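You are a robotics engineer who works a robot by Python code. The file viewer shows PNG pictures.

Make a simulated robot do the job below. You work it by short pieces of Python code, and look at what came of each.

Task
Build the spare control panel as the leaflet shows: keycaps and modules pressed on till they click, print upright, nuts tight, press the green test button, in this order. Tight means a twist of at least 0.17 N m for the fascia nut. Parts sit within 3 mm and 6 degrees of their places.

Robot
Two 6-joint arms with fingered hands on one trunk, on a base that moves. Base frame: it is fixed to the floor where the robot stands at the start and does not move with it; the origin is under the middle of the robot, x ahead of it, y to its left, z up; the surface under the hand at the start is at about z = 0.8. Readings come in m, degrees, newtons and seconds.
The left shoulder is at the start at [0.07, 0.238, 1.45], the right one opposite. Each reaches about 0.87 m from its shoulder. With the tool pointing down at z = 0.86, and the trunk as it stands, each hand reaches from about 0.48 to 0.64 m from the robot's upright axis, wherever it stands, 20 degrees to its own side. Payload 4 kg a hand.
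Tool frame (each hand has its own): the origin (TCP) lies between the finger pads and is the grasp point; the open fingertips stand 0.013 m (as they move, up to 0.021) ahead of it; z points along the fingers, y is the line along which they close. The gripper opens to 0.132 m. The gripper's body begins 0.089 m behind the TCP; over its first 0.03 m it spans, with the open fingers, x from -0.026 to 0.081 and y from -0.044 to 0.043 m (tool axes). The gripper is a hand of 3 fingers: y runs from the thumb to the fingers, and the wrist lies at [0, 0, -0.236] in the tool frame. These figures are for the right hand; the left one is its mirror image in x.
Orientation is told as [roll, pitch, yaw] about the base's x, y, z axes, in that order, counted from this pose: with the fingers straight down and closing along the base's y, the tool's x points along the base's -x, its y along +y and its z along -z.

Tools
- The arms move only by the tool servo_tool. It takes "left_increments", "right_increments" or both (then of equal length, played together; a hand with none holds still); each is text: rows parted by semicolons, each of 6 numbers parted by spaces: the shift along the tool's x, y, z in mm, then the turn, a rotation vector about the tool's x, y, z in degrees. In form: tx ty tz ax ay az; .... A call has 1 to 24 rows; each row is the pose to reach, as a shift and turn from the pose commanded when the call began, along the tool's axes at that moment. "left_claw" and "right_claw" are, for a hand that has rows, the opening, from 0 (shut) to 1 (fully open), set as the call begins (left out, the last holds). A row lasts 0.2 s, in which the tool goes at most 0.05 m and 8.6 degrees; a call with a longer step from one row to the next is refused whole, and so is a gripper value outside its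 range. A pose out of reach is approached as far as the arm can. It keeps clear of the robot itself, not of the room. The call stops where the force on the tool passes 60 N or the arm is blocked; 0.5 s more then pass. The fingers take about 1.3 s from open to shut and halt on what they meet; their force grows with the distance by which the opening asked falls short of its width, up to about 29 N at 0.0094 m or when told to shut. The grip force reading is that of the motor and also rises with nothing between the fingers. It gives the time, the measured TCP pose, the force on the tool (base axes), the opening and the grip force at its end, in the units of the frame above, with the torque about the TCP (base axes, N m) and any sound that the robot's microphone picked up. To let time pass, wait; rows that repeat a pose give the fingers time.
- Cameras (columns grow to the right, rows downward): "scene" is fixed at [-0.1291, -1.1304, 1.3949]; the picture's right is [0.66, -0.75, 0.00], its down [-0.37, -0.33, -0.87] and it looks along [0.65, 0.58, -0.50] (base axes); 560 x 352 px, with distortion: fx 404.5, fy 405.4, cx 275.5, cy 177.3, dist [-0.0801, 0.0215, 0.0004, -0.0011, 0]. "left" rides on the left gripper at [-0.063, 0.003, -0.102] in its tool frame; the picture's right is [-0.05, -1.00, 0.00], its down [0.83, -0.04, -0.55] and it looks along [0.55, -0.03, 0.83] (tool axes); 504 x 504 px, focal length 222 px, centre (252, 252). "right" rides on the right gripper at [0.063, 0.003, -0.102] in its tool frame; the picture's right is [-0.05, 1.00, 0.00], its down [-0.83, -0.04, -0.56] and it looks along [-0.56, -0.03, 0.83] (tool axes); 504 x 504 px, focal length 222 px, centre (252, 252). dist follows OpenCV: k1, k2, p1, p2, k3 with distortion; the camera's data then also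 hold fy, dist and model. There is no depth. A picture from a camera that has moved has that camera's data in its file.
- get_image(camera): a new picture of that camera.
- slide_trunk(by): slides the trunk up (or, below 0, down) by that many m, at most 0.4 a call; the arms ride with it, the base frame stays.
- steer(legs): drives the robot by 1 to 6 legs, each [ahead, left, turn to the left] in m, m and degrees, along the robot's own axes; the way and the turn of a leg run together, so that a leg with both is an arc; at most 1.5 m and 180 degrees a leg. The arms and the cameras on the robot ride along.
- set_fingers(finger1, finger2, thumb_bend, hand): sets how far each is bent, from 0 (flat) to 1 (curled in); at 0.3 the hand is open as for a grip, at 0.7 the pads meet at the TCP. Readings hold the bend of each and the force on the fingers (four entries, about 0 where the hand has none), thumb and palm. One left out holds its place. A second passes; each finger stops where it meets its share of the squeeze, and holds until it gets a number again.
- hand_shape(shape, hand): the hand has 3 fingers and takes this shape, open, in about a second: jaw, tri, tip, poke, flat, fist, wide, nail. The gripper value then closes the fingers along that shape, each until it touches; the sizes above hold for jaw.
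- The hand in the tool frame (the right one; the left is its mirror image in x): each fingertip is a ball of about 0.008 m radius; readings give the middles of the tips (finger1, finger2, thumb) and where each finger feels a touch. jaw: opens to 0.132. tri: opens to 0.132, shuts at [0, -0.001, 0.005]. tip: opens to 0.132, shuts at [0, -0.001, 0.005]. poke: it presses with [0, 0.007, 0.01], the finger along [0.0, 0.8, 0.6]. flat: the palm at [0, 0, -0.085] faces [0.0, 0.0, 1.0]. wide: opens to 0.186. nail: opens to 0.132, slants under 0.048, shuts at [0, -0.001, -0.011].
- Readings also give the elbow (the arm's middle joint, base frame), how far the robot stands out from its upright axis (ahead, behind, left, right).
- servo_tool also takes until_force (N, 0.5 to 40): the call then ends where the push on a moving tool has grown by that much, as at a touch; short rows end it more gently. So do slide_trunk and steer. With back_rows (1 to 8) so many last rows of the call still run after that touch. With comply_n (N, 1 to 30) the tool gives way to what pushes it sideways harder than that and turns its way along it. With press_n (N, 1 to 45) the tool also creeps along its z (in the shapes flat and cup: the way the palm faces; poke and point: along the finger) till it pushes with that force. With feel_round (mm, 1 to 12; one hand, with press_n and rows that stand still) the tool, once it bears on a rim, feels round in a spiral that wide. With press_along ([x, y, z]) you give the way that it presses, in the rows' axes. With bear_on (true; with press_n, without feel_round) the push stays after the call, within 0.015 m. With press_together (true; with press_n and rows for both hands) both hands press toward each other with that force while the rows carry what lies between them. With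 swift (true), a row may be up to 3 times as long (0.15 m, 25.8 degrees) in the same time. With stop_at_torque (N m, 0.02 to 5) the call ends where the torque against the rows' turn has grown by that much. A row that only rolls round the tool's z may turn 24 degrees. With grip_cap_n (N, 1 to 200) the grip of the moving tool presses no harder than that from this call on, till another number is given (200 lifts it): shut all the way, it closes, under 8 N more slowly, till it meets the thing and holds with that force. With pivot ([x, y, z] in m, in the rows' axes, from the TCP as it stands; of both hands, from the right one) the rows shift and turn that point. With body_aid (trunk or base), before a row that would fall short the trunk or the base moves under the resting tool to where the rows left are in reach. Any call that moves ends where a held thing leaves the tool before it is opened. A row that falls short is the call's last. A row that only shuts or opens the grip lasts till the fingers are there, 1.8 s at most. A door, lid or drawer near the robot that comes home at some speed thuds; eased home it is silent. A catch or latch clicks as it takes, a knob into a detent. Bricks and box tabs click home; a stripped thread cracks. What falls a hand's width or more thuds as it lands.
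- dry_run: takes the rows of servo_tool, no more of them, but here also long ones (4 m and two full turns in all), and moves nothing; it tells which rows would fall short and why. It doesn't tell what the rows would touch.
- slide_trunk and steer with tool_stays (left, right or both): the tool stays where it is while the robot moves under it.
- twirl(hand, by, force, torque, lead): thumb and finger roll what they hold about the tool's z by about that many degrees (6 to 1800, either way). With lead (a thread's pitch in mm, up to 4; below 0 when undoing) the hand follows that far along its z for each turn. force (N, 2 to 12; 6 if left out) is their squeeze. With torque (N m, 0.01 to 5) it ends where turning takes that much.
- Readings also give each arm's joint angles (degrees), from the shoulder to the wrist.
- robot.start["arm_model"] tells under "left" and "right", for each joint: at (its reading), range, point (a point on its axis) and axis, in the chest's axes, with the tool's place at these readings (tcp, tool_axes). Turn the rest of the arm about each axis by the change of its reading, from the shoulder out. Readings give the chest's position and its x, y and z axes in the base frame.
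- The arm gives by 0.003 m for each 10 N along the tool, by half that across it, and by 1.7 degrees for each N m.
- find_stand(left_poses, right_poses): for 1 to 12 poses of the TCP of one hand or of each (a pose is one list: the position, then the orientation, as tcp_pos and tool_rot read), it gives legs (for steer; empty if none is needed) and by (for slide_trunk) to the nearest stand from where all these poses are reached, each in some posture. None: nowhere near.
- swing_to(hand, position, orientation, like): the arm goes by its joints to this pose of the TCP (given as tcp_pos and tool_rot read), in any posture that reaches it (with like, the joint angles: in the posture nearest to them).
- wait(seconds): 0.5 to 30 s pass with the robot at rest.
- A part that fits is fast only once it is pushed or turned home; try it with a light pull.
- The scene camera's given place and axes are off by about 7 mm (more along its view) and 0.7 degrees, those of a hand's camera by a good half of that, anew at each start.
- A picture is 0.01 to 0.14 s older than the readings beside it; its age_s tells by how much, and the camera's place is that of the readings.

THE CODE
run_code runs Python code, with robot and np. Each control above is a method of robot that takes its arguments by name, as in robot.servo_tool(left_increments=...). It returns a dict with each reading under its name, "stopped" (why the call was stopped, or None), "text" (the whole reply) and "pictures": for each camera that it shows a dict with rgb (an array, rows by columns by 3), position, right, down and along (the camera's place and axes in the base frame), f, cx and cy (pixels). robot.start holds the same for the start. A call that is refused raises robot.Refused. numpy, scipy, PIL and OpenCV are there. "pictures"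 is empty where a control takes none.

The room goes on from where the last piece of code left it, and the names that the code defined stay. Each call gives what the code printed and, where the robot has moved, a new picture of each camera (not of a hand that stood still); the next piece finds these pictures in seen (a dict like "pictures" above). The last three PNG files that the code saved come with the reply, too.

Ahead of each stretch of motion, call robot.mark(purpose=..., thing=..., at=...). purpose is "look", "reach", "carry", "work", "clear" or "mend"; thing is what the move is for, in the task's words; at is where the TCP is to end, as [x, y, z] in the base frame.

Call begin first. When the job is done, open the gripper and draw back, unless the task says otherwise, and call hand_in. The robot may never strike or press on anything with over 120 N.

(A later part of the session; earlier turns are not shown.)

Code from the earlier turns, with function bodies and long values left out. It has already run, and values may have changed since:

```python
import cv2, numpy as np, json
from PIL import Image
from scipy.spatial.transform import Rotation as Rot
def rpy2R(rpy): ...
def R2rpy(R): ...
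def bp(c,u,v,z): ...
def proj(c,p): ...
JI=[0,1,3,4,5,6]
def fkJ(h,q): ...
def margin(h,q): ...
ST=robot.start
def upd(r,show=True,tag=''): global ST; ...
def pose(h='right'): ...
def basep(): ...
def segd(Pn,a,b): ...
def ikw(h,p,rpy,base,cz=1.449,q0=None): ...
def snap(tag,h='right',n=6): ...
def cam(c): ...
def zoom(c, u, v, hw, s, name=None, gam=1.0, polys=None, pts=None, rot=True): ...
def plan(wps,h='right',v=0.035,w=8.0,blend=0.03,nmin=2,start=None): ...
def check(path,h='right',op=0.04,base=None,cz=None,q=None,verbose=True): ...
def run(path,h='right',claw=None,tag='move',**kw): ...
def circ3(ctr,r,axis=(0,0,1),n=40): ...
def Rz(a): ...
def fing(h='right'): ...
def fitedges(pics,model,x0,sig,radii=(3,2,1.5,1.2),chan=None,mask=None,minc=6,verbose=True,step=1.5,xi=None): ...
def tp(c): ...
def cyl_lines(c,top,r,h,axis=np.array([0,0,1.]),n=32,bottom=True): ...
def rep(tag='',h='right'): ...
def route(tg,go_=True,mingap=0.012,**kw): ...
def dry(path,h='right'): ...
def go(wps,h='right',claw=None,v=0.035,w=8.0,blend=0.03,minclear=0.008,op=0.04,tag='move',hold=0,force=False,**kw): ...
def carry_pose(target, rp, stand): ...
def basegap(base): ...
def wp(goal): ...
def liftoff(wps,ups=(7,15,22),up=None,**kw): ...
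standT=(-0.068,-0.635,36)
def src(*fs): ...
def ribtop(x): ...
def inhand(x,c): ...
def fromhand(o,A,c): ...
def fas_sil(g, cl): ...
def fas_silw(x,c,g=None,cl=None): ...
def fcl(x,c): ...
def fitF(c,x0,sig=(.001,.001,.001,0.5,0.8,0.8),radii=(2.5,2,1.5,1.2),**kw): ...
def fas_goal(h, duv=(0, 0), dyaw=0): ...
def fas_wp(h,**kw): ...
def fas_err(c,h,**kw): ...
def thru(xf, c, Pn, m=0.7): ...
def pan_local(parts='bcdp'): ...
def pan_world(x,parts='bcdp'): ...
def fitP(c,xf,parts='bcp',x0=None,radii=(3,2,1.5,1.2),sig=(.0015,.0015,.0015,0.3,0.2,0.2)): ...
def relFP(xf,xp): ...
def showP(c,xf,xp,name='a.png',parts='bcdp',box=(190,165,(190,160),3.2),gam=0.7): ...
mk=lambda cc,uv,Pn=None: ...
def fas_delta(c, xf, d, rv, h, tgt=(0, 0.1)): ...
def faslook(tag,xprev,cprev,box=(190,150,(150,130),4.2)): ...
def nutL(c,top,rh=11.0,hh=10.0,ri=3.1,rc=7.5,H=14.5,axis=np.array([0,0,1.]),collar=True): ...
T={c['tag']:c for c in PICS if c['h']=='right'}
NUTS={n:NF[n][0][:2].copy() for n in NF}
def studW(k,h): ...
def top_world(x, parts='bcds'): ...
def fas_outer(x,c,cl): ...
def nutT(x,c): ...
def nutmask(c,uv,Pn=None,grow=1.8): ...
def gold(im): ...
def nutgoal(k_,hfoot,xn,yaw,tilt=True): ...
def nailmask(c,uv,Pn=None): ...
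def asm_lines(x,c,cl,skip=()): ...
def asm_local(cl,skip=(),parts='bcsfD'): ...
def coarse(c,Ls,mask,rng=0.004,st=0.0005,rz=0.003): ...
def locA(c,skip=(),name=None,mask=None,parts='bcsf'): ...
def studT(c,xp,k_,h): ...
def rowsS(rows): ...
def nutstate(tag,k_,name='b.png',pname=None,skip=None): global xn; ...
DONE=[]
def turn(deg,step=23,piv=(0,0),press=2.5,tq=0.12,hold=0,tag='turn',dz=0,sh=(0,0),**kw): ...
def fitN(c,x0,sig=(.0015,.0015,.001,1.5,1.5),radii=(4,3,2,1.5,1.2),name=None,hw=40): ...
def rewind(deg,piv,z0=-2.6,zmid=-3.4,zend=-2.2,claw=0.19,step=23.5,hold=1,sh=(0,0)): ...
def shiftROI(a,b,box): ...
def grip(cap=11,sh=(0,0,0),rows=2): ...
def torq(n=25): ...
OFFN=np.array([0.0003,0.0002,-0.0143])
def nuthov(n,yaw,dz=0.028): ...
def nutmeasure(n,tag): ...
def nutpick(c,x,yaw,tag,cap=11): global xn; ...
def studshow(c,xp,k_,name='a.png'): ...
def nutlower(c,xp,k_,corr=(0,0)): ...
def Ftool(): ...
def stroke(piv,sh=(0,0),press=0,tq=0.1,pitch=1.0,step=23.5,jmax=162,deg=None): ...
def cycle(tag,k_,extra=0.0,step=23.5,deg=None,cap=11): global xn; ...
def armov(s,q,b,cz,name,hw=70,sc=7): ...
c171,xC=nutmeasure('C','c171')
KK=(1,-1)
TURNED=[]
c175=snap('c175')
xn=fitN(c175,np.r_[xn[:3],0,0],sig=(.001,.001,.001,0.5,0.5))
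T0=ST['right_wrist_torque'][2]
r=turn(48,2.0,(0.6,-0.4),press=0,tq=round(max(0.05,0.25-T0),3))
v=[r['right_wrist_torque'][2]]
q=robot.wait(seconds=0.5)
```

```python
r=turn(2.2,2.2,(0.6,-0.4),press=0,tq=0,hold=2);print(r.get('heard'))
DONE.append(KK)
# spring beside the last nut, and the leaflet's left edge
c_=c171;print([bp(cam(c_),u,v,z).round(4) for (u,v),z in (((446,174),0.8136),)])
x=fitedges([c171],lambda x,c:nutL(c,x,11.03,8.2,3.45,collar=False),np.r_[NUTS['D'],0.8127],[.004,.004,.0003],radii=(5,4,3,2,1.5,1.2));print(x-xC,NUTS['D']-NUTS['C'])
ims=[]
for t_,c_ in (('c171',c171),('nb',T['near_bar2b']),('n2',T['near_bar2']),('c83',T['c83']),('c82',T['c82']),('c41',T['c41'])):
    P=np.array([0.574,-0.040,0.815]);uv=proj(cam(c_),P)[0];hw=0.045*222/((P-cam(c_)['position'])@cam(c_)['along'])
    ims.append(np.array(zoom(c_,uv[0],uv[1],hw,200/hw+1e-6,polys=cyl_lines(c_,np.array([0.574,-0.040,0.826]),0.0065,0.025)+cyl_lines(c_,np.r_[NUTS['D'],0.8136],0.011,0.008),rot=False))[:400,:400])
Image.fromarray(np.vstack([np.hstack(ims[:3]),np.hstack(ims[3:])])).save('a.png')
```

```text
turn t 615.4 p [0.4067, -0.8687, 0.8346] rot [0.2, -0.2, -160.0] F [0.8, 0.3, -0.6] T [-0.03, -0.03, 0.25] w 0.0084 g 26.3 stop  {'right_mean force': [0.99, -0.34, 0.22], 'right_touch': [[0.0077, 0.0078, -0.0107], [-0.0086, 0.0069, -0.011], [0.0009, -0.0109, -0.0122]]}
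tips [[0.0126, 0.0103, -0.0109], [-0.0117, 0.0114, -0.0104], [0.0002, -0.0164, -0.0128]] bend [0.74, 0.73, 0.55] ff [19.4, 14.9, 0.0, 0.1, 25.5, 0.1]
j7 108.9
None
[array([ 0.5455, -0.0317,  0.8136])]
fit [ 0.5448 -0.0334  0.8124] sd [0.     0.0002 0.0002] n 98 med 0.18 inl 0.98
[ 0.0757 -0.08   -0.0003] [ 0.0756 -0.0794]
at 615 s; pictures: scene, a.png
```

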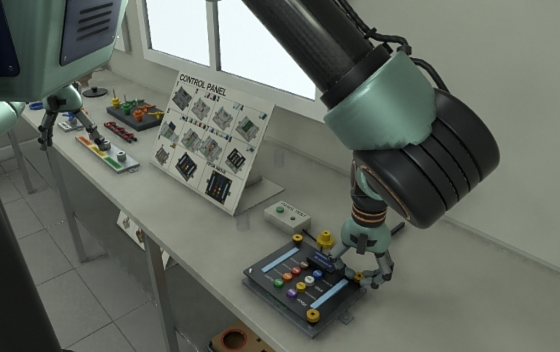

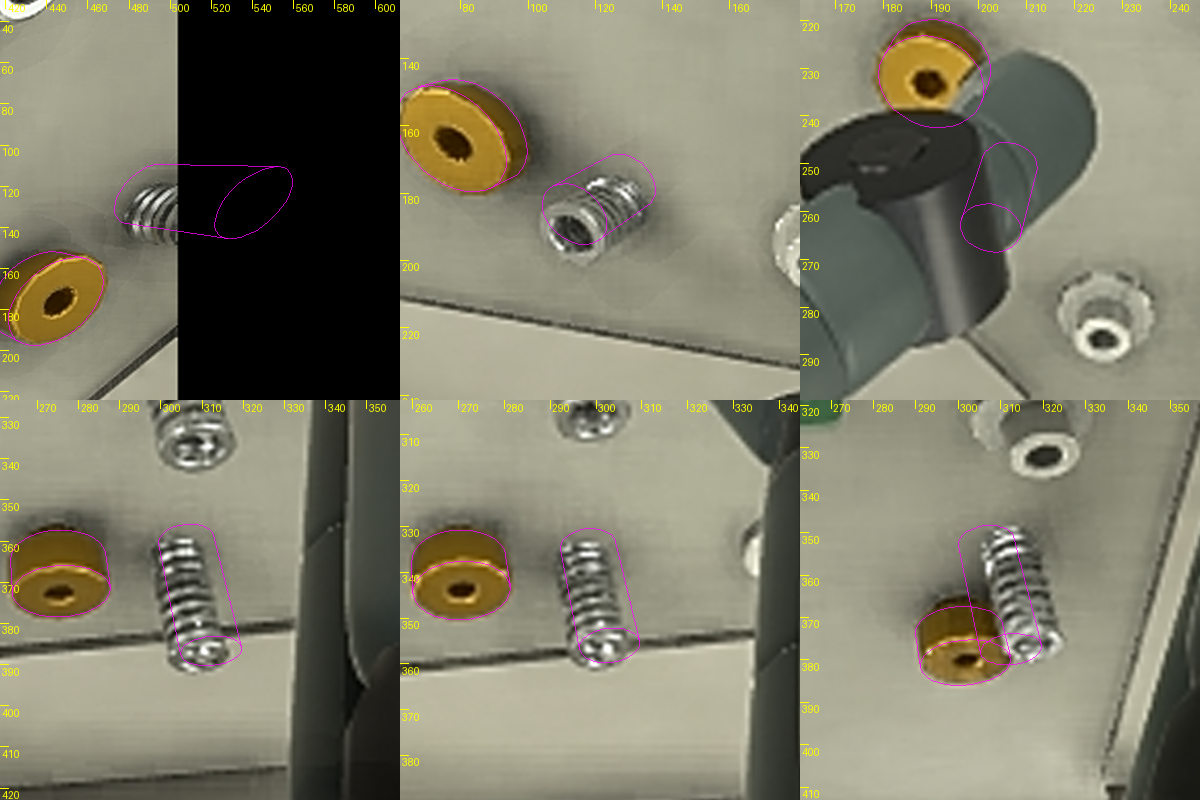

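```python
NUTS['D']=np.array([0.5440,-0.0324])
print('prop base',[bp(cam(T['near_bar2b']),u,v,0.803).round(3) for u,v in ((10,275),(0,330))],[bp(cam(T['c82']),u,v,0.803).round(3) for u,v in ((205,425),)])
e0,e1=np.array([0.441,-0.074,0.803]),np.array([0.592,-0.077,1.069]);nb=np.array([0.87,0,-0.493])
FINE={'leaf':np.vstack([np.linspace(e0,e1,110)+[0,-dy,0]+nb*t_ for dy in (0,0.004,0.01,0.02,0.03,0.045,0.06) for t_ in (0,0.006)]),
 'spr1':np.vstack([circ3([0.5728,-0.0437,z],0.0065,n=14) for z in np.linspace(0.801,0.826,7)]),
 'spr2':np.vstack([circ3([0.575,0.030,z],0.007,n=14) for z in np.linspace(0.801,0.828,7)]),
 'foot':np.array([[x_,-0.070-dy,0.8035] for x_ in np.arange(0.45,0.63,0.003) for dy in (0,0.005,0.01,0.02,0.03)]),
 'rack':np.vstack([circ3([0.385,-0.025,0.836],0.016,n=16),circ3([0.393,0.105,0.836],0.016,n=16)]),
 'nutD':circ3([0.544,-0.0324,0.8136],0.011,n=24)}
def finecaps(q,b,cz,yt=0.025):
    pe,Re,pts,J_=fkJ('right',np.array(q));Rb=Rz(b[2]);o=np.array([b[0],b[1],cz]);Wf_=lambda p_:Rb@p_+o;Tt=lambda *v:Wf_(pe+Re@np.array(v));C={}
    for nm,x_ in (('f1',0.012),('f2',-0.012)):
        P=[Tt(x_,yt,-0.0107),Tt(x_,yt+0.021,-0.018),Tt(x_,0.046+0.5*yt,-0.052),Tt(x_,0.03,-0.088)]
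        for i,r_ in enumerate((0.0085,0.011,0.013)): C[nm+str(i)]=(P[i],P[i+1],r_)
    P=[Tt(0,-yt-0.001,-0.012),Tt(0,-yt-0.023,-0.016),Tt(0,-0.046-0.55*yt,-0.046),Tt(0,-0.03,-0.088)]
    for i,r_ in enumerate((0.009,0.011,0.014)): C['t'+str(i)]=(P[i],P[i+1],r_)
    C['palm']=(Tt(0,-0.013,-0.110),Tt(0,0.013,-0.110),0.032);C['palm2']=(Tt(0,0,-0.12),Tt(0,0,-0.135),0.035);C['cam']=(Tt(0.03,0,-0.115),Tt(0.07,0,-0.112),0.02);C['neck']=(Tt(0,0,-0.15),Tt(0,0,-0.21),0.029)
    a6=J_[3:,-2];a6=Rb@a6/np.linalg.norm(a6);wr=Wf_(pts[5]);el=Wf_(pts[3]);C['wrist']=(wr-a6*0.015,wr+a6*0.015,0.039)
    C['cable']=(wr+a6*0.046,wr+a6*0.04+(Tt(0,0,0)-wr)*0.2,0.005);C['fore']=(wr,el+(wr-el)*0.4,0.042);C['fore1']=(el,el+(wr-el)*0.4,0.058)
    return C
def fineclear(q,b,cz,yt=0.025,skip=()):
    C=finecaps(q,b,cz,yt);out={}
    for on,P in FINE.items():
        if on in skip: continue
        d={k_:segd(P,a_,b_2)-r_ for k_,(a_,b_2,r_) in C.items()};ks=sorted(d,key=d.get)[:2 if on=='leaf' else 1];out[on]=[(k_,round(float(d[k_])*1000)) for k_ in ks]
    return out
def leanR(yaw,lx,ly): return Rot.from_rotvec([-ly,lx,0],degrees=True).as_matrix()@rpy2R([0,0,yaw])   # wrist leans lx deg toward +x, ly toward +y
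for lx,ly in ((0,0),(-2,2.5),(-1,2)):
  R_=leanR(0,lx,ly);p_=np.r_[NUTS['D'],0.8136]-R_@np.array([0.0003,0.0002,-0.0148]);print('lean',lx,ly,'wrist',(p_+R_@[0,0,-0.236]).round(3))
  for st_ in [(-0.02,-0.25,55),(-0.02,-0.11,54),(-0.03,-0.16,50),(0.0,0.0,60),(0.0,0.1,55)]:
    q,e_=ikw('right',p_,R_,np.array(st_,float),1.449);print('  ',st_,round(e_,1),round(margin('right',q)),round(basegap(np.array(st_,float)),3),q[JI].round(),fineclear(q,st_,1.449,skip=('rack','spr2')))
```

```text
prop base [array([ 0.435, -0.163,  0.803]), array([ 0.382, -0.264,  0.803])] [array([ 0.399, -0.243,  0.803])]
lean 0 0 wrist [ 0.544 -0.033  1.035]
   (-0.02, -0.25, 55) 0.0 33 0.038 [ 23.  10.  46.  10. -70. -43.] {'leaf': [('wrist', -2), ('fore', 7)], 'spr1': [('t0', 17)], 'foot': [('t0', 0)], 'nutD': [('t0', 7)]}
   (-0.02, -0.11, 54) 0.0 42 0.047 [  1.  22.  70.  23. -73. -44.] {'leaf': [('wrist', -2), ('cable', 7)], 'spr1': [('t0', 17)], 'foot': [('t0', 0)], 'nutD': [('t0', 7)]}
   (-0.03, -0.16, 50) 0.0 36 0.048 [ 15.  13.  57.  14. -73. -48.] {'leaf': [('wrist', -3), ('cable', 5)], 'spr1': [('t0', 17)], 'foot': [('t0', 0)], 'nutD': [('t0', 7)]}
   (0.0, 0.0, 60) 0.0 40 0.047 [-26.  40.  83.  43. -59. -35.] {'leaf': [('wrist', -1), ('fore', 7)], 'spr1': [('t0', 17)], 'foot': [('t0', 0)], 'nutD': [('t0', 7)]}
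   (0.0, 0.1, 55) 0.0 33 0.045 [-33.  46.  82.  50. -52. -43.] {'leaf': [('wrist', -2), ('cable', 8)], 'spr1': [('t0', 17)], 'foot': [('t0', 0)], 'nutD': [('t0', 7)]}
lean -2 2.5 wrist [ 0.537 -0.023  1.034]
   (-0.02, -0.25, 55) 0.0 32 0.038 [ 24.   9.  46.   5. -70. -41.] {'leaf': [('wrist', 10), ('palm', 12)], 'spr1': [('t0', 17)], 'foot': [('t0', 2)], 'nutD': [('t0', 7)]}
   (-0.02, -0.11, 54) 0.0 41 0.047 [  2.  21.  70.  18. -74. -42.] {'leaf': [('wrist', 10), ('palm', 12)], 'spr1': [('t0', 17)], 'foot': [('t0', 2)], 'nutD': [('t0', 7)]}
   (-0.03, -0.16, 50) 0.0 35 0.048 [ 15.  12.  57.   9. -73. -46.] {'leaf': [('wrist', 9), ('palm', 12)], 'spr1': [('t0', 17)], 'foot': [('t0', 2)], 'nutD': [('t0', 7)]}
   (0.0, 0.0, 60) 0.0 41 0.047 [-25.  39.  84.  37. -61. -32.] {'leaf': [('wrist', 11), ('palm', 12)], 'spr1': [('t0', 17)], 'foot': [('t0', 2)], 'nutD': [('t0', 7)]}
   (0.0, 0.1, 55) 0.0 34 0.045 [-32.  45.  83.  44. -54. -39.] {'leaf': [('wrist', 10), ('palm', 12)], 'spr1': [('t0', 17)], 'foot': [('t0', 2)], 'nutD': [('t0', 7)]}
lean -1 2 wrist [ 0.54  -0.025  1.035]
   (-0.02, -0.25, 55) 0.0 32 0.038 [ 24.   9.  45.   7. -70. -41.] {'leaf': [('wrist', 7), ('palm', 13)], 'spr1': [('t0', 17)], 'foot': [('t0', 2)], 'nutD': [('t0', 7)]}
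   (-0.02, -0.11, 54) 0.0 41 0.047 [  2.  21.  70.  20. -74. -43.] {'leaf': [('wrist', 6), ('palm', 13)], 'spr1': [('t0', 17)], 'foot': [('t0', 2)], 'nutD': [('t0', 7)]}
   (-0.03, -0.16, 50) 0.0 35 0.048 [ 16.  12.  56.  10. -73. -47.] {'leaf': [('wrist', 6), ('palm', 13)], 'spr1': [('t0', 17)], 'foot': [('t0', 2)], 'nutD': [('t0', 7)]}
   (0.0, 0.0, 60) 0.0 41 0.047 [-25.  39.  84.  39. -61. -33.] {'leaf': [('wrist', 8), ('palm', 13)], 'spr1': [('t0', 17)], 'foot': [('t0', 2)], 'nutD': [('t0', 7)]}
   (0.0, 0.1, 55) 0.0 34 0.045 [-32.  45.  82.  46. -54. -40.] {'leaf': [('wrist', 7), ('palm', 13)], 'spr1': [('t0', 17)], 'foot': [('t0', 2)], 'nutD': [('t0', 7)]}
at 615 s; pictures: none, as the robot has not moved
```

```python
standD=(-0.028,-0.21,54)
RD=leanR(0,-2,2.5);rD=R2rpy(RD);OFFD=np.array([0.0003,0.0002,-0.0148]);pD=np.r_[NUTS['D'],0.8136]-RD@OFFD;print(pD,rD)
def finepath(path,b,cz=1.449,yt=0.025,skip=(),q=None,every=1):
    for i,x_ in enumerate(path):
        q,e_=ikw('right',x_[:3],x_[3:],np.array(b,float),cz,q)
        if i%every==0 or i==len(path)-1: print(x_[:3].round(3),int(x_[5]),round(e_,1),round(margin('right',q)),{k_:v_ if k_=='leaf' else v_[0] for k_,v_ in fineclear(q,b,cz,yt,skip).items() if v_[0][1]<30})
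start=np.r_[0.345,-0.09,0.885,0,0,-55]
wD=[[0.43,0.005,0.878,0,0,-10],[0.505,0.018,0.838,*rD],np.r_[pD+[-0.003,0.004,0.020],rD],np.r_[pD+[0,0,0.018],rD]]
path=plan(wD,v=0.025,blend=0.02,start=start);finepath(path,standD)
```

```text
[ 0.5448 -0.0332  0.7988] [-2.501  -1.9994  0.0436]
[ 0.354 -0.08   0.884] -50 0.0 22 {}
[ 0.368 -0.064  0.883] -42 0.0 21 {}
[ 0.382 -0.048  0.882] -35 0.0 21 {}
[ 0.397 -0.032  0.881] -27 0.0 22 {}
[ 0.411 -0.016  0.88 ] -19 0.0 22 {}
[ 0.427 -0.     0.877] -12 0.0 23 {}
[0.448 0.008 0.869] -7 0.0 25 {}
[0.468 0.012 0.858] -4 0.0 27 {'leaf': [('t2', 28), ('t1', 30)]}
[0.489 0.015 0.847] -2 0.0 28 {'leaf': [('t2', 19), ('t1', 22)]}
[0.509 0.01  0.836] 0 0.0 29 {'leaf': [('t2', 16), ('t1', 19)]}
[ 0.524 -0.006  0.828] 0 0.0 32 {'leaf': [('t2', 16), ('t1', 19)], 'spr2': ('f20', 26), 'nutD': ('t0', 20)}
[ 0.538 -0.024  0.821] 0 0.0 34 {'leaf': [('palm', 13), ('t2', 19)], 'spr1': ('t0', 21), 'spr2': ('f21', 11), 'foot': ('t1', 24), 'nutD': ('t0', 13)}
[ 0.545 -0.033  0.817] 0 0.0 35 {'leaf': [('palm', 7), ('palm2', 14)], 'spr1': ('t0', 17), 'spr2': ('f21', 8), 'foot': ('t0', 19), 'nutD': ('f10', 12)}
at 615 s; pictures: none, as the robot has not moved
```

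```python
ims=[]
for c_ in (c171,T['near_bar2b'],T['near_bar2'],T['c82']):
    P=np.array([0.575,0.030,0.815]);uv=proj(cam(c_),P)[0];hw=0.03*222/((P-cam(c_)['position'])@cam(c_)['along'])
    ims.append(np.array(zoom(c_,uv[0],uv[1],hw,160/hw+1e-6,polys=cyl_lines(c_,np.array([0.575,0.030,0.826]),0.0065,0.025),rot=False))[:320,:320])
Image.fromarray(np.hstack(ims)).save('a.png')
for yaw_ in (0,8,14,20):
    R_=leanR(yaw_,-2,2.5);p_=np.r_[NUTS['D'],0.8136]-R_@OFFD
    finepath([np.r_[p_+[0,0,z],R2rpy(R_)] for z in (0.016,0)],standD,skip=('nutD',))
```

```text
[ 0.545 -0.033  0.815] 0 0.0 35 {'leaf': [('palm', 8), ('wrist', 14)], 'spr1': ('t0', 17), 'spr2': ('f21', 7), 'foot': ('t0', 17)}
[ 0.545 -0.033  0.799] 0 0.0 35 {'leaf': [('wrist', 10), ('palm', 12)], 'spr1': ('t0', 17), 'spr2': ('f21', 4), 'foot': ('t0', 2)}
[ 0.545 -0.033  0.815] 8 0.0 35 {'leaf': [('palm', 9), ('wrist', 14)], 'spr1': ('t0', 13), 'spr2': ('f21', 12), 'foot': ('t0', 18)}
[ 0.545 -0.033  0.799] 8 0.0 35 {'leaf': [('wrist', 10), ('palm', 13)], 'spr1': ('t0', 13), 'spr2': ('f21', 10), 'foot': ('t0', 2)}
[ 0.545 -0.033  0.815] 14 0.0 35 {'leaf': [('palm', 10), ('wrist', 14)], 'spr1': ('t0', 11), 'spr2': ('f21', 16), 'foot': ('t0', 18)}
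[ 0.545 -0.033  0.799] 14 0.0 35 {'leaf': [('wrist', 10), ('palm', 14)], 'spr1': ('t0', 11), 'spr2': ('f21', 15), 'foot': ('t0', 2)}
[ 0.545 -0.033  0.815] 20 0.0 35 {'leaf': [('palm', 11), ('cam', 14)], 'spr1': ('t0', 8), 'spr2': ('f21', 21), 'foot': ('t0', 18)}
[ 0.545 -0.033  0.799] 20 0.0 35 {'leaf': [('wrist', 10), ('cam', 10)], 'spr1': ('t0', 8), 'spr2': ('f21', 20), 'foot': ('t0', 3)}
at 615 s; pictures: a.png
```

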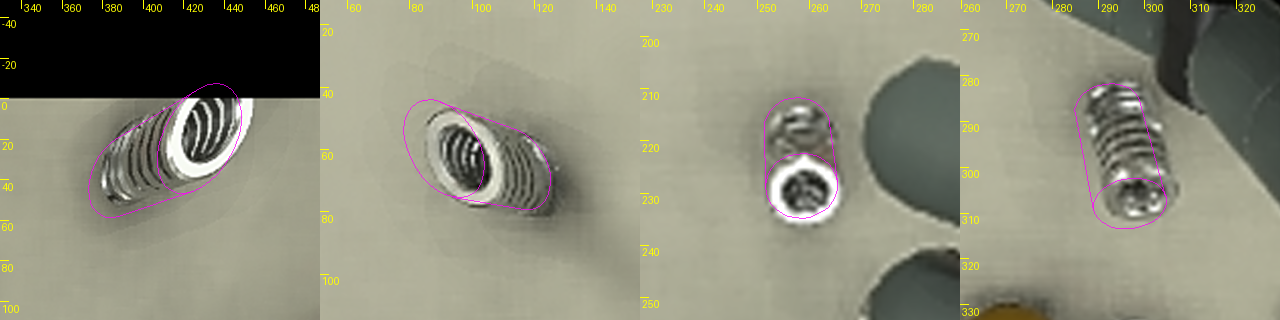

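```python
FINE['spr2']=FINE['spr2']+[0.0015,-0.0005,0]
RD=leanR(11,-2,2.5);rD=R2rpy(RD);pD=np.r_[NUTS['D'],0.8136]-RD@OFFD
cp=carry_pose([0.345,-0.09,0.885],[0,0,-55],standD);print(cp)
robot.mark(purpose='clear',thing='fascia nut',at=[float(z) for z in cp[:3]])
r=liftoff([[0.40,-0.845,0.88,0,0,-148],cp],ups=(0.3,3,10,18,26),claw=0.25,v=0.04,blend=0.02,op=0.04);fing();print(r.get('heard'))
c181=snap('c181')
robot.mark(purpose='reach',thing='fascia nut',at=[float(z) for z in pD])
route([(-0.06,-0.43,45),standD],mingap=0.025)
wD=[[0.43,0.005,0.878,0,0,2],[0.505,0.018,0.838,*rD],np.r_[pD+[-0.008,0.010,0.022],rD]]
finepath(plan(wD,v=0.025,blend=0.02),basep()[0])
```

```text
[np.float64(0.32251976544016325), np.float64(-0.6362042784221045), 0.885, 0, 0, np.float64(-73.2)]
rows 17 ik err 0.0 [] joint margin 21 clear (0.068, 'f', 16) q end [-18.  -2. 110.  -2. -93.  18.]
lift t 621.0 p [0.3249, -0.6372, 0.8814] rot [-0.1, -0.1, -73.8] F [-0.5, 0.6, -0.6] T [0.04, 0.03, 0.03] w 0.0331 g 0.1 stop  
tips [[0.0125, 0.0251, -0.0109], [-0.0115, 0.0249, -0.0098], [-0.0003, -0.0268, -0.0119]] bend [0.64, 0.64, 0.49] ff [0.0, 0.1, 0.1, 0.1, 0.0, 0.0]
None
legs [[0.1397, 0.1482, 9.2], [0.1883, 0.1187, 9.0]] gap 0.031 (np.float64(0.026), 'f') (np.float64(0.252), 't') hand ends [ 0.3487 -0.0903]
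drive t 624.5 p [0.3481, -0.0863, 0.8815] rot [0.1, -0.2, -55.8] F [0.5, -0.9, 1.1] T [0.02, 0.02, 0.01] w 0.0331 g 0.0 stop  
base [-0.0291, -0.2067, 53.8] [-0.0287, -0.2049, 1.4502] [-17.7, -0.8, 0.0, 110.1, -0.9, -92.2, 19.4]
[ 0.355 -0.079  0.881] -51 0.0 22 {}
[ 0.365 -0.067  0.881] -43 0.0 22 {}
[ 0.376 -0.055  0.88 ] -36 0.0 22 {}
[ 0.387 -0.043  0.88 ] -28 0.0 22 {}
[ 0.398 -0.031  0.879] -20 0.0 22 {}
[ 0.408 -0.019  0.879] -13 0.0 22 {}
[ 0.419 -0.007  0.878] -5 0.0 22 {}
[0.436 0.005 0.874] 1 0.0 24 {}
[0.457 0.01  0.864] 5 0.0 26 {}
[0.477 0.013 0.853] 7 0.0 27 {'leaf': [('t2', 18), ('t1', 21)]}
[0.498 0.015 0.842] 10 0.0 28 {'leaf': [('t2', 20), ('t1', 23)]}
[0.516 0.004 0.832] 11 0.0 31 {'leaf': [('t2', 23), ('t1', 26)], 'nutD': ('t0', 26)}
[ 0.53  -0.014  0.825] 11 0.0 33 {'leaf': [('palm', 22), ('t2', 23)], 'spr1': ('t0', 24), 'spr2': ('f20', 28), 'nutD': ('t0', 15)}
[ 0.537 -0.023  0.821] 11 0.0 34 {'leaf': [('palm', 14), ('palm2', 23)], 'spr1': ('t0', 18), 'spr2': ('f21', 21), 'foot': ('t1', 25), 'nutD': ('t0', 12)}
at 624 s; pictures: scene, right, left
```

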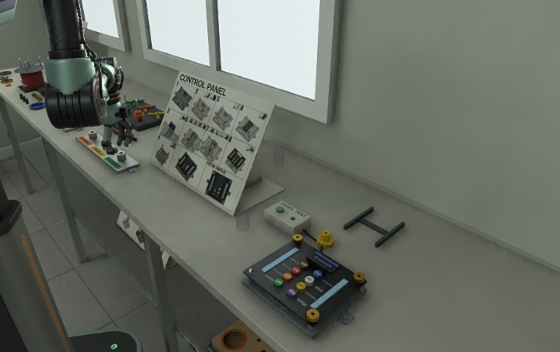

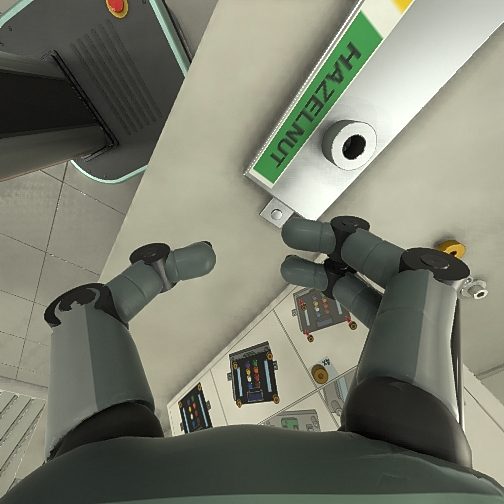

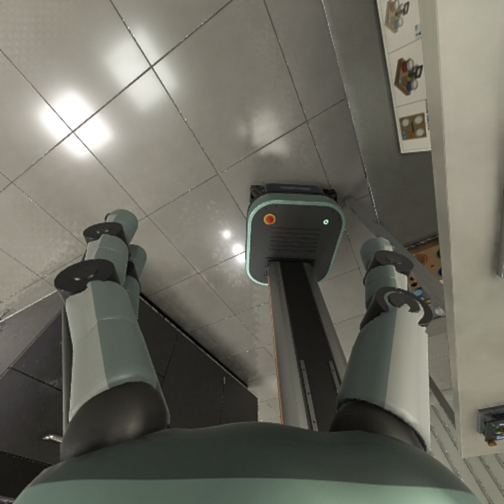

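```python
wD=[[0.425,0.012,0.878,0,0,2],[0.505,0.026,0.838,*rD],np.r_[pD+[-0.008,0.010,0.022],rD]]
path=plan(wD,v=0.022,blend=0.02);print(dry(path))
r=run(np.vstack([path,path[-1:]]),'right',None,'approach');fing()
c182,xD_=nutmeasure('D','c182');print(ST['right_joint angles'])
```

```text
True
approach t 628.6 p [0.5368, -0.0219, 0.8207] rot [-2.6, -1.4, 10.9] F [0.3, -0.6, 0.2] T [0.03, 0.01, -0.01] w 0.0331 g 0.1 stop  
tips [[0.0125, 0.0251, -0.0109], [-0.0115, 0.0249, -0.0098], [-0.0003, -0.0268, -0.0119]] bend [0.64, 0.64, 0.49] ff [0.0, 0.0, 0.0, 0.0, 0.0, 0.0]
fit [ 0.5443 -0.0321  0.811 ] sd [0.0002 0.0001 0.0003] n 91 med 0.19 inl 0.99
[15.9, 11.5, 0.0, 61.2, 8.3, -77.9, -52.0]
at 629 s; pictures: scene, right, a.png
```

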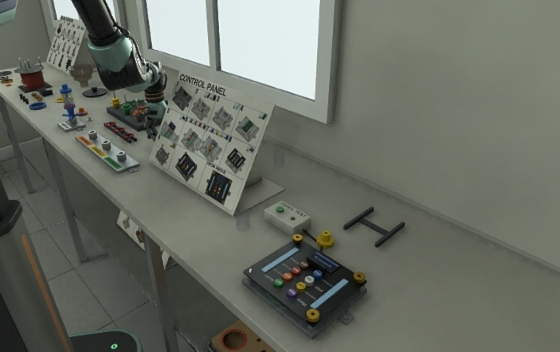

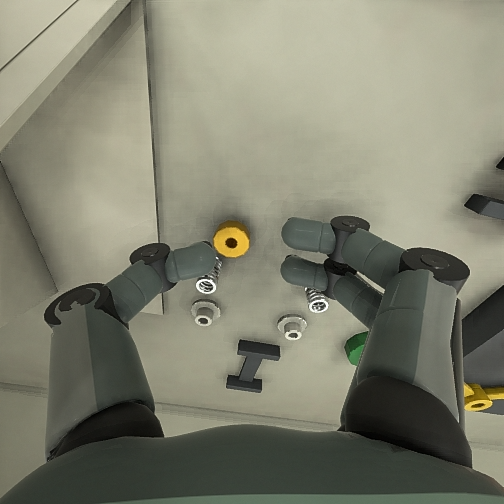

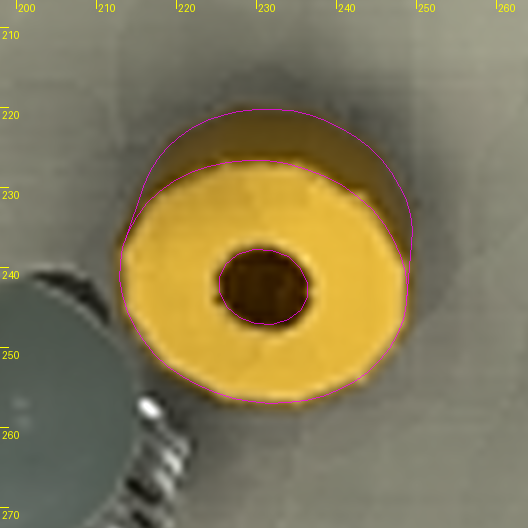

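```python
zoom(c182,130,130,130,3.5,name='c.png',polys=[np.linspace(e0,e1,60)[:40],np.linspace(e0,e1,60)[:40]+nb*0.006,np.array([[0.45,-0.070,0.8035],[0.63,-0.070,0.8035]])],rot=False)
p,Rm=tp(c182);pt=xD_+[-0.0006,0,0.001]-RD@np.array([0.0003,0.0002,-0.0130]);e=np.r_[Rm.T@(pt-p)*1000,Rot.from_matrix(Rm.T@RD).as_rotvec(degrees=True)];print(e.round(2),pt)
up=np.r_[Rm.T@[0,0,1.],0,0,0];hgt_=(p-pt)[2]*1000
rows=[e*0.5+up*(hgt_*0.5-2.5),e+up*(hgt_-6),e+up*(hgt_-11),e+up*6,e+up*2,e,e]
finepath([np.r_[p+Rm@x_[:3]/1000,R2rpy(Rm@Rot.from_rotvec(x_[3:],degrees=True).as_matrix())] for x_ in rows[:-1]],basep()[0])
```

```text
[ -4.92 -11.14  22.3    0.23  -0.09  -0.13] [ 0.5444 -0.0328  0.7991]
[ 0.541 -0.027  0.818] 10 0.0 35 {'leaf': [('palm', 12), ('palm2', 19)], 'spr1': ('t0', 14), 'spr2': ('f21', 17), 'foot': ('t1', 22), 'nutD': ('t0', 11)}
[ 0.544 -0.033  0.815] 11 0.0 35 {'leaf': [('palm', 9), ('wrist', 14)], 'spr1': ('t0', 12), 'spr2': ('f21', 15), 'foot': ('t0', 18), 'nutD': ('f10', 11)}
[ 0.544 -0.033  0.81 ] 11 0.0 35 {'leaf': [('palm', 11), ('wrist', 13)], 'spr1': ('t0', 12), 'spr2': ('f21', 15), 'foot': ('t0', 13), 'nutD': ('t0', 9)}
[ 0.544 -0.033  0.805] 11 0.0 35 {'leaf': [('wrist', 12), ('palm', 12)], 'spr1': ('t0', 12), 'spr2': ('f21', 15), 'foot': ('t0', 8), 'nutD': ('t0', 7)}
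[ 0.544 -0.033  0.801] 11 0.0 35 {'leaf': [('wrist', 11), ('palm', 13)], 'spr1': ('t0', 12), 'spr2': ('f21', 14), 'foot': ('t0', 4), 'nutD': ('t0', 6)}
[ 0.544 -0.033  0.799] 11 0.0 35 {'leaf': [('wrist', 10), ('palm', 14)], 'spr1': ('t0', 12), 'spr2': ('f21', 14), 'foot': ('t0', 2), 'nutD': ('t0', 6)}
at 629 s; pictures: c.png
```

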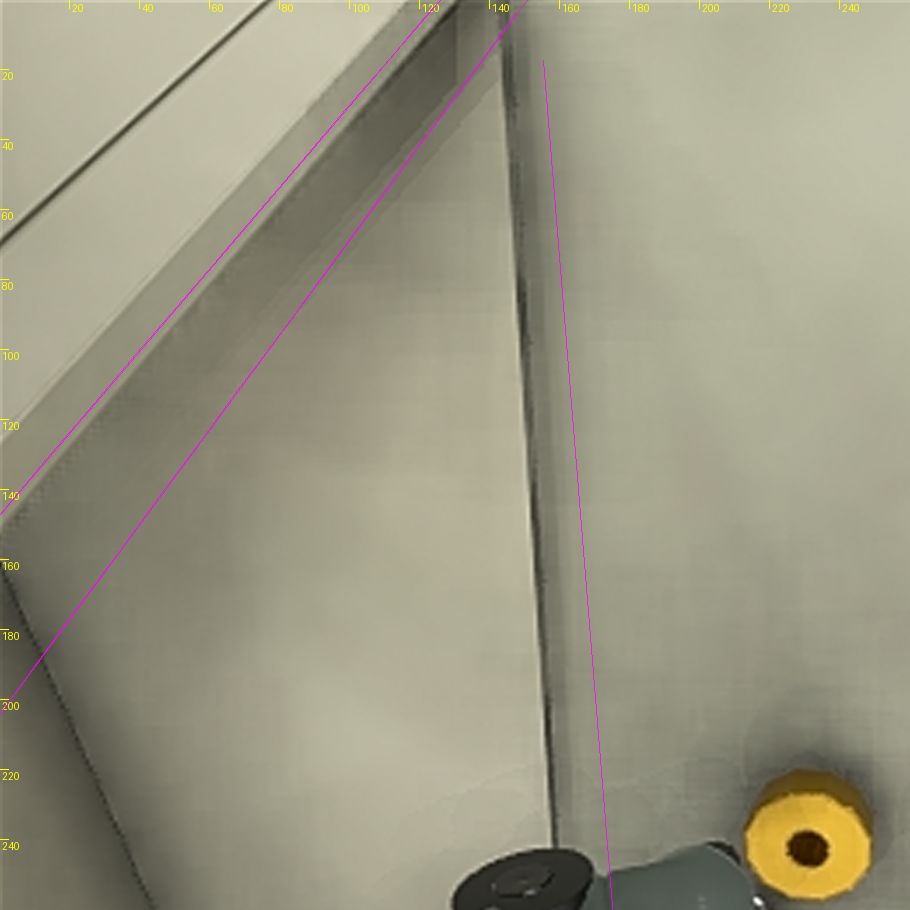

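```python
print([bp(cam(c182),u,v,0.8035).round(3) for u,v in ((1,163),(43,258),(158,240))])
r=robot.servo_tool(right_increments=rowsS(rows),until_force=3);upd(r,False);rep('down','right');fing()
c183=snap('c183');tl=Rot.from_matrix(tp(c183)[1].T@rpy2R([0,0,ST['right_tool_rot'][2]])).as_rotvec(degrees=True);print(tl)
xn=fitN(c183,np.r_[0.0003,0.0002,-0.0135,tl[:2]],sig=(.002,.002,.0015,0.2,0.2),name='b.png')
```

```text
[array([ 0.518, -0.161,  0.804]), array([ 0.584, -0.165,  0.804]), array([ 0.555, -0.08 ,  0.804])]
down t 630.4 p [0.545, -0.0353, 0.8002] rot [-3.1, -1.6, 10.9] F [0.4, -0.3, -0.2] T [0.0, 0.03, 0.03] w 0.0331 g 0.0 stop  
tips [[0.0125, 0.0251, -0.0109], [-0.0115, 0.0249, -0.0098], [-0.0003, -0.0268, -0.0119]] bend [0.64, 0.64, 0.49] ff [0.1, 0.0, 0.0, 0.0, 0.0, 0.1]
[-3.0998  1.5996 -0.0433]
nut [ -0.76   0.96 -12.23] [-3.1   1.69]
at 630 s; pictures: scene, right, b.png
```

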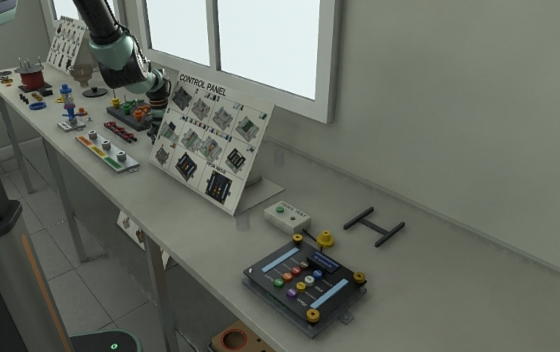

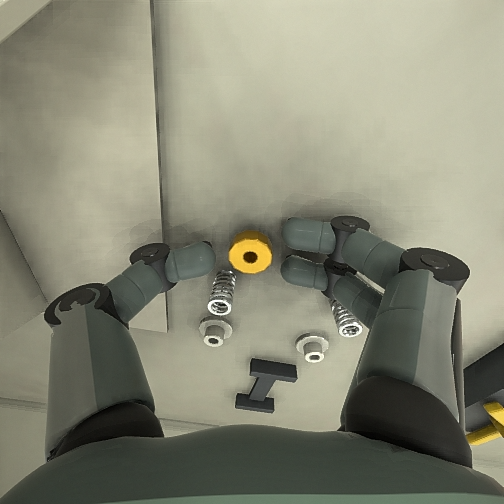

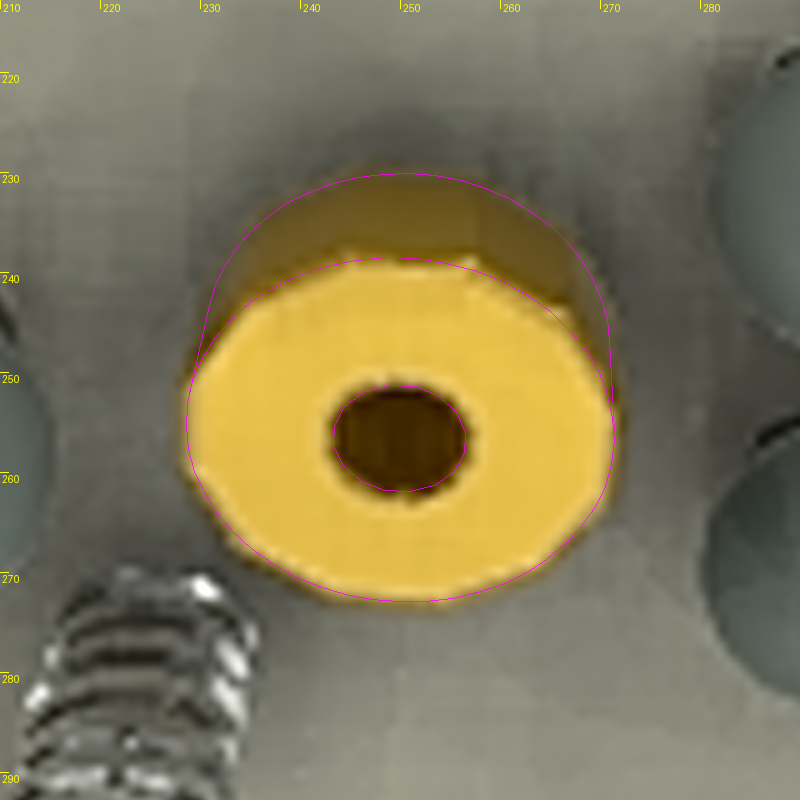

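```python
r=robot.servo_tool(right_increments=rowsS([[-0.6,0.7,1.0,-1.1,0.3,0]]*4),right_claw=0.0,grip_cap_n=11,press_n=2.5);upd(r,False);rep('close','right');fing()
c184=snap('c184');tl=Rot.from_matrix(tp(c184)[1].T@rpy2R([0,0,ST['right_tool_rot'][2]])).as_rotvec(degrees=True);print(tl)
xn=fitN(c184,np.r_[0.0003,0.0,-0.0148,tl[:2]],sig=(.0015,.0015,.001,0.7,0.7),name='b.png')
```

```text
close t 631.6 p [0.5464, -0.0336, 0.7986] rot [-1.9, -1.4, 10.8] F [-0.1, 0.8, -0.9] T [0.01, 0.0, 0.02] w 0.0132 g 11.4 stop  {'right_mean force': [0.13, 0.21, 0.55], 'right_touch': [[0.0076, 0.0093, -0.0116], [-0.0067, 0.0071, -0.0102], [0.0007, -0.0112, -0.0122]]}
tips [[0.0126, 0.0143, -0.0109], [-0.0112, 0.0123, -0.0113], [0.0003, -0.0176, -0.0125]] bend [0.72, 0.73, 0.54] ff [1.5, 1.5, 0.1, 0.1, 2.7, 0.0]
[-1.8999  1.3999 -0.0232]
nut [  0.13  -0.6  -13.82] [-2.06  2.06]
at 632 s; pictures: scene, right, b.png
```

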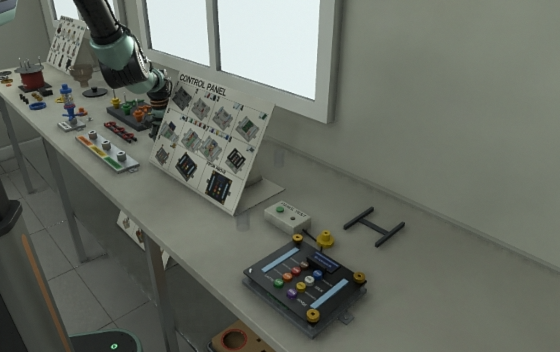

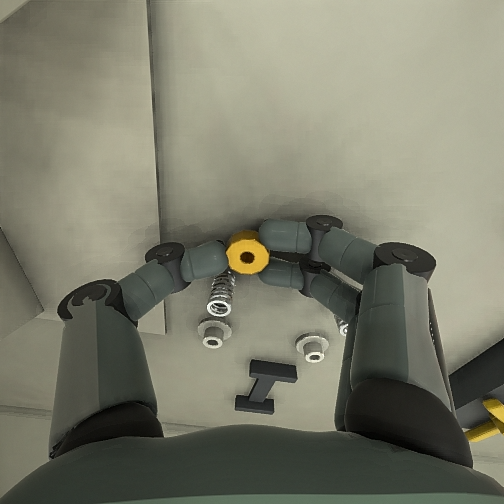

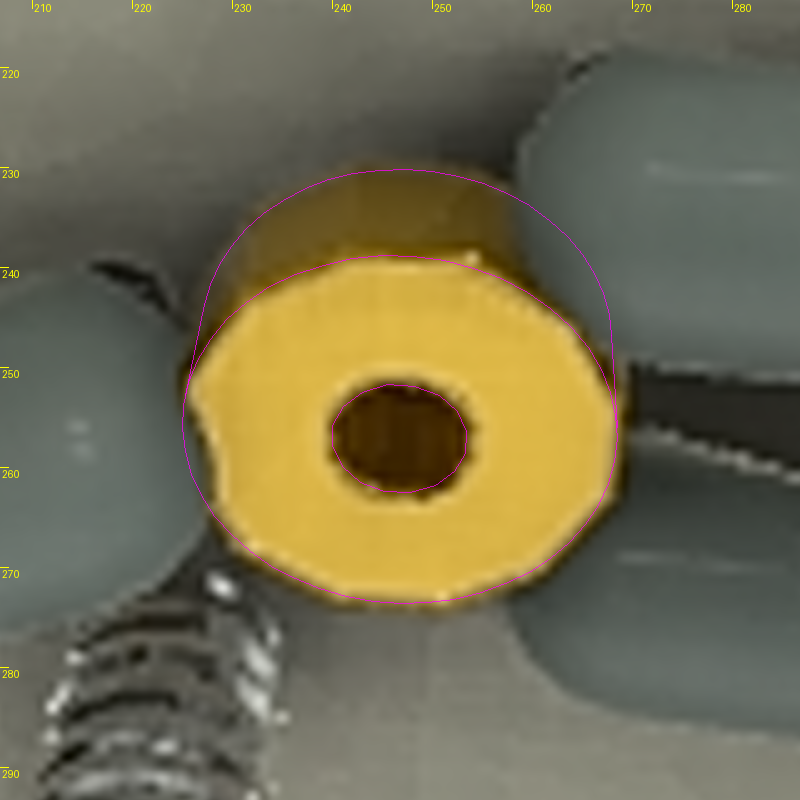

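```python
KK=(-1,1)
W=wp(nutgoal(KK,0.0395,np.r_[OFFN,0,0],105,False));print(W)
robot.mark(purpose='carry',thing='fascia nut',at=[float(W[0]),float(W[1]),0.836])
p0_,_=pose();r0_=np.array(ST['right_tool_rot'],float)
first=np.array([np.r_[p0_+d_,r0_] for d_ in ([0,0,0.0003],[0,0,0.001],[-0.001,0.001,0.006],[-0.005,0.006,0.013])])
path=np.vstack([first,plan([[0.505,0.026,0.84,*rD],[0.425,0.012,0.882,0,0,30],[0.35,-0.12,0.888,0,0,85]],v=0.028,blend=0.02,start=first[-1])])
finepath(path,basep()[0],yt=0.013,skip=('nutD',),every=2);check(path);assert dry(path)
r=run(path,'right',None,'lift');fing()
c185=snap('c185');xn=fitN(c185,np.r_[xn[:3],xn[3:]*0.7],sig=(.001,.001,.001,1.5,1.5),name='b.png')
route([(-0.06,-0.43,45),standT],go_=False)
```

```text
[  0.2843  -0.6922   0.8506   0.       0.     105.    ]
[ 0.546 -0.034  0.799] 10 0.0 35 {'leaf': [('wrist', 5), ('cable', 13)], 'spr1': ('t0', 9), 'spr2': ('f21', 15), 'foot': ('t1', 2)}
[ 0.545 -0.033  0.805] 10 0.0 35 {'leaf': [('wrist', 8), ('palm', 12)], 'spr1': ('t0', 10), 'spr2': ('f21', 16), 'foot': ('t1', 7)}
[ 0.533 -0.016  0.818] 10 0.0 33 {'leaf': [('palm', 20), ('t2', 27)], 'spr1': ('t1', 18), 'spr2': ('f21', 22), 'foot': ('t1', 26)}
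[0.503 0.021 0.84 ] 12 0.0 28 {}
[0.457 0.018 0.865] 22 0.0 25 {}
[ 0.417 -0.002  0.883] 35 0.0 22 {}
[ 0.397 -0.038  0.884] 50 0.0 21 {}
[ 0.376 -0.075  0.886] 66 0.0 21 {}
[ 0.355 -0.111  0.888] 81 0.0 22 {}
[ 0.35  -0.12   0.888] 85 0.0 23 {}
rows 18 ik err 0.0 [] joint margin 21 clear (0.006, 'wrist', 0) q end [ -22.    4.  114.    4.  -92. -119.]
lift t 635.7 p [0.349, -0.1205, 0.8906] rot [0.3, -0.1, 85.5] F [-0.5, 0.6, -0.2] T [-0.02, 0.0, -0.01] w 0.0109 g 11.0 stop  {'right_touch': [[0.0068, 0.0089, -0.0106], [-0.0066, 0.007, -0.011], [-0.0006, -0.0094, -0.0121]]}
tips [[0.0121, 0.0135, -0.0109], [-0.0121, 0.0112, -0.0112], [0.0006, -0.0176, -0.0127]] bend [0.72, 0.73, 0.55] ff [5.1, 5.3, 0.0, 0.1, 9.3, 0.1]
nut [  0.73   0.3  -15.14] [-0.53  1.86]
legs [[-0.1891, -0.1221, -8.8], [-0.1394, -0.1508, -9.0]] gap 0.032 (np.float64(0.042), 't') (np.float64(0.252), 't') hand ends [ 0.319  -0.6682]
at 636 s; pictures: scene, right, b.png
```

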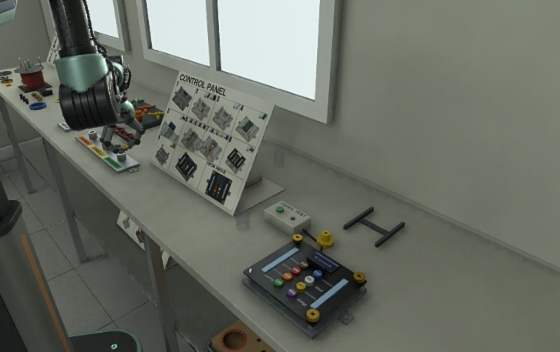

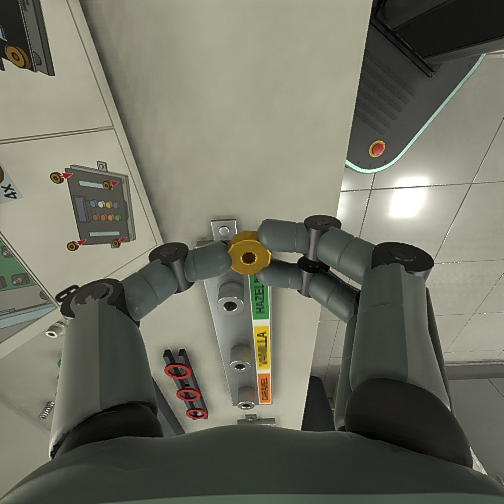

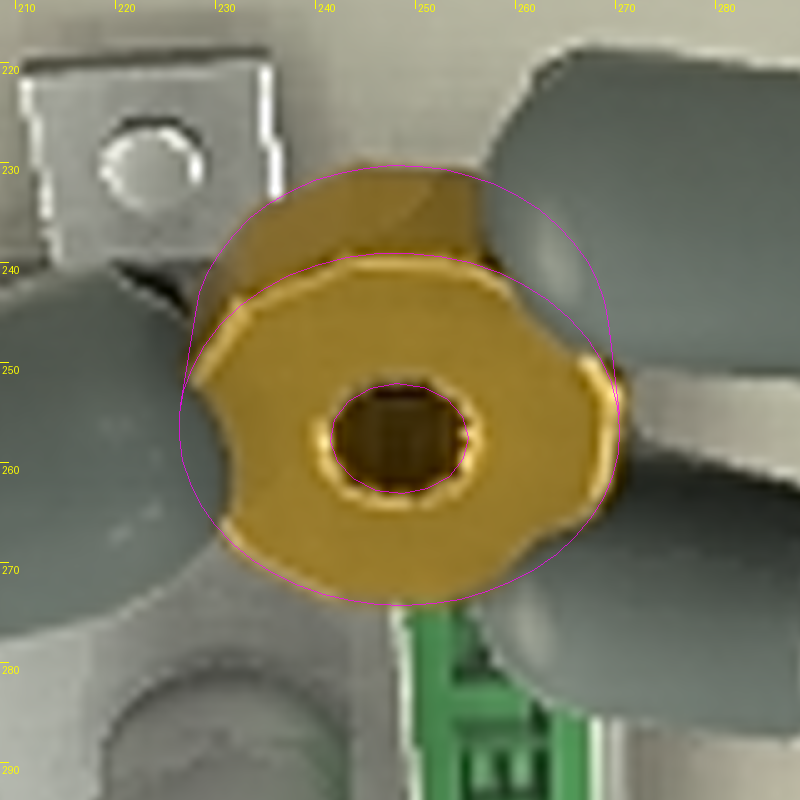

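```python
route([(-0.06,-0.43,45),standT],mingap=0.025)
W2=W.copy();W2[2]=0.866
r=go([W2,W],v=0.03,blend=0.01,hold=2,op=0.03,tag='hover');fing();print(ST['right_joint angles'])
xn[3:]=[-0.7,0.7]
c186,xp=nutstate('c186',KK,pname='c.png');studshow(c186,xp,KK)
```

```text
legs [[-0.1891, -0.1221, -8.8], [-0.1394, -0.1508, -9.0]] gap 0.032 (np.float64(0.042), 't') (np.float64(0.252), 't') hand ends [ 0.319  -0.6682]
drive t 639.2 p [0.319, -0.673, 0.891] rot [0.0, -0.1, 67.4] F [0.2, 0.0, -1.0] T [0.0, -0.01, -0.06] w 0.0109 g 11.2 stop  {'right_touch': [[0.007, 0.0086, -0.0114], [-0.0081, 0.0072, -0.0113], [-0.0002, -0.0102, -0.0127]]}
base [-0.0684, -0.6343, 35.8] [-0.0675, -0.6376, 1.4509] [-22.4, 4.8, 0.0, 115.1, 4.5, -92.5, -119.5]
rows 6 ik err 0.0 [] joint margin 14 clear (0.126, 't', 0) q end [ -28.    4.  111.    3.  -83. -158.]
hover t 641.1 p [0.2847, -0.6896, 0.85] rot [0.1, -0.2, 105.2] F [0.5, 0.5, 0.0] T [-0.01, -0.01, -0.04] w 0.0109 g 11.2 stop  {'right_mean force': [-0.11, 0.47, -0.35], 'right_touch': [[0.007, 0.0092, -0.0106], [-0.0072, 0.0079, -0.0109], [0.0003, -0.0099, -0.011]]}
tips [[0.0121, 0.0135, -0.0109], [-0.0121, 0.0112, -0.0112], [0.0006, -0.0176, -0.0127]] bend [0.72, 0.73, 0.55] ff [5.2, 5.1, 0.0, 0.1, 9.2, 0.1]
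[-28.4, 2.9, 0.0, 111.6, 2.7, -83.2, -158.2]
nut [  0.66   0.16 -14.92] [-1.01  0.66]
panel [ 1.74  0.28 -0.14] [0.39 0.39 0.29]
stud tip in tool [3.37 0.08 8.68] nut top h (by size) 51.29 (by ray) 55.3 miss 0.31
at 641 s; pictures: scene, right, left, b.png, c.png, a.png
```

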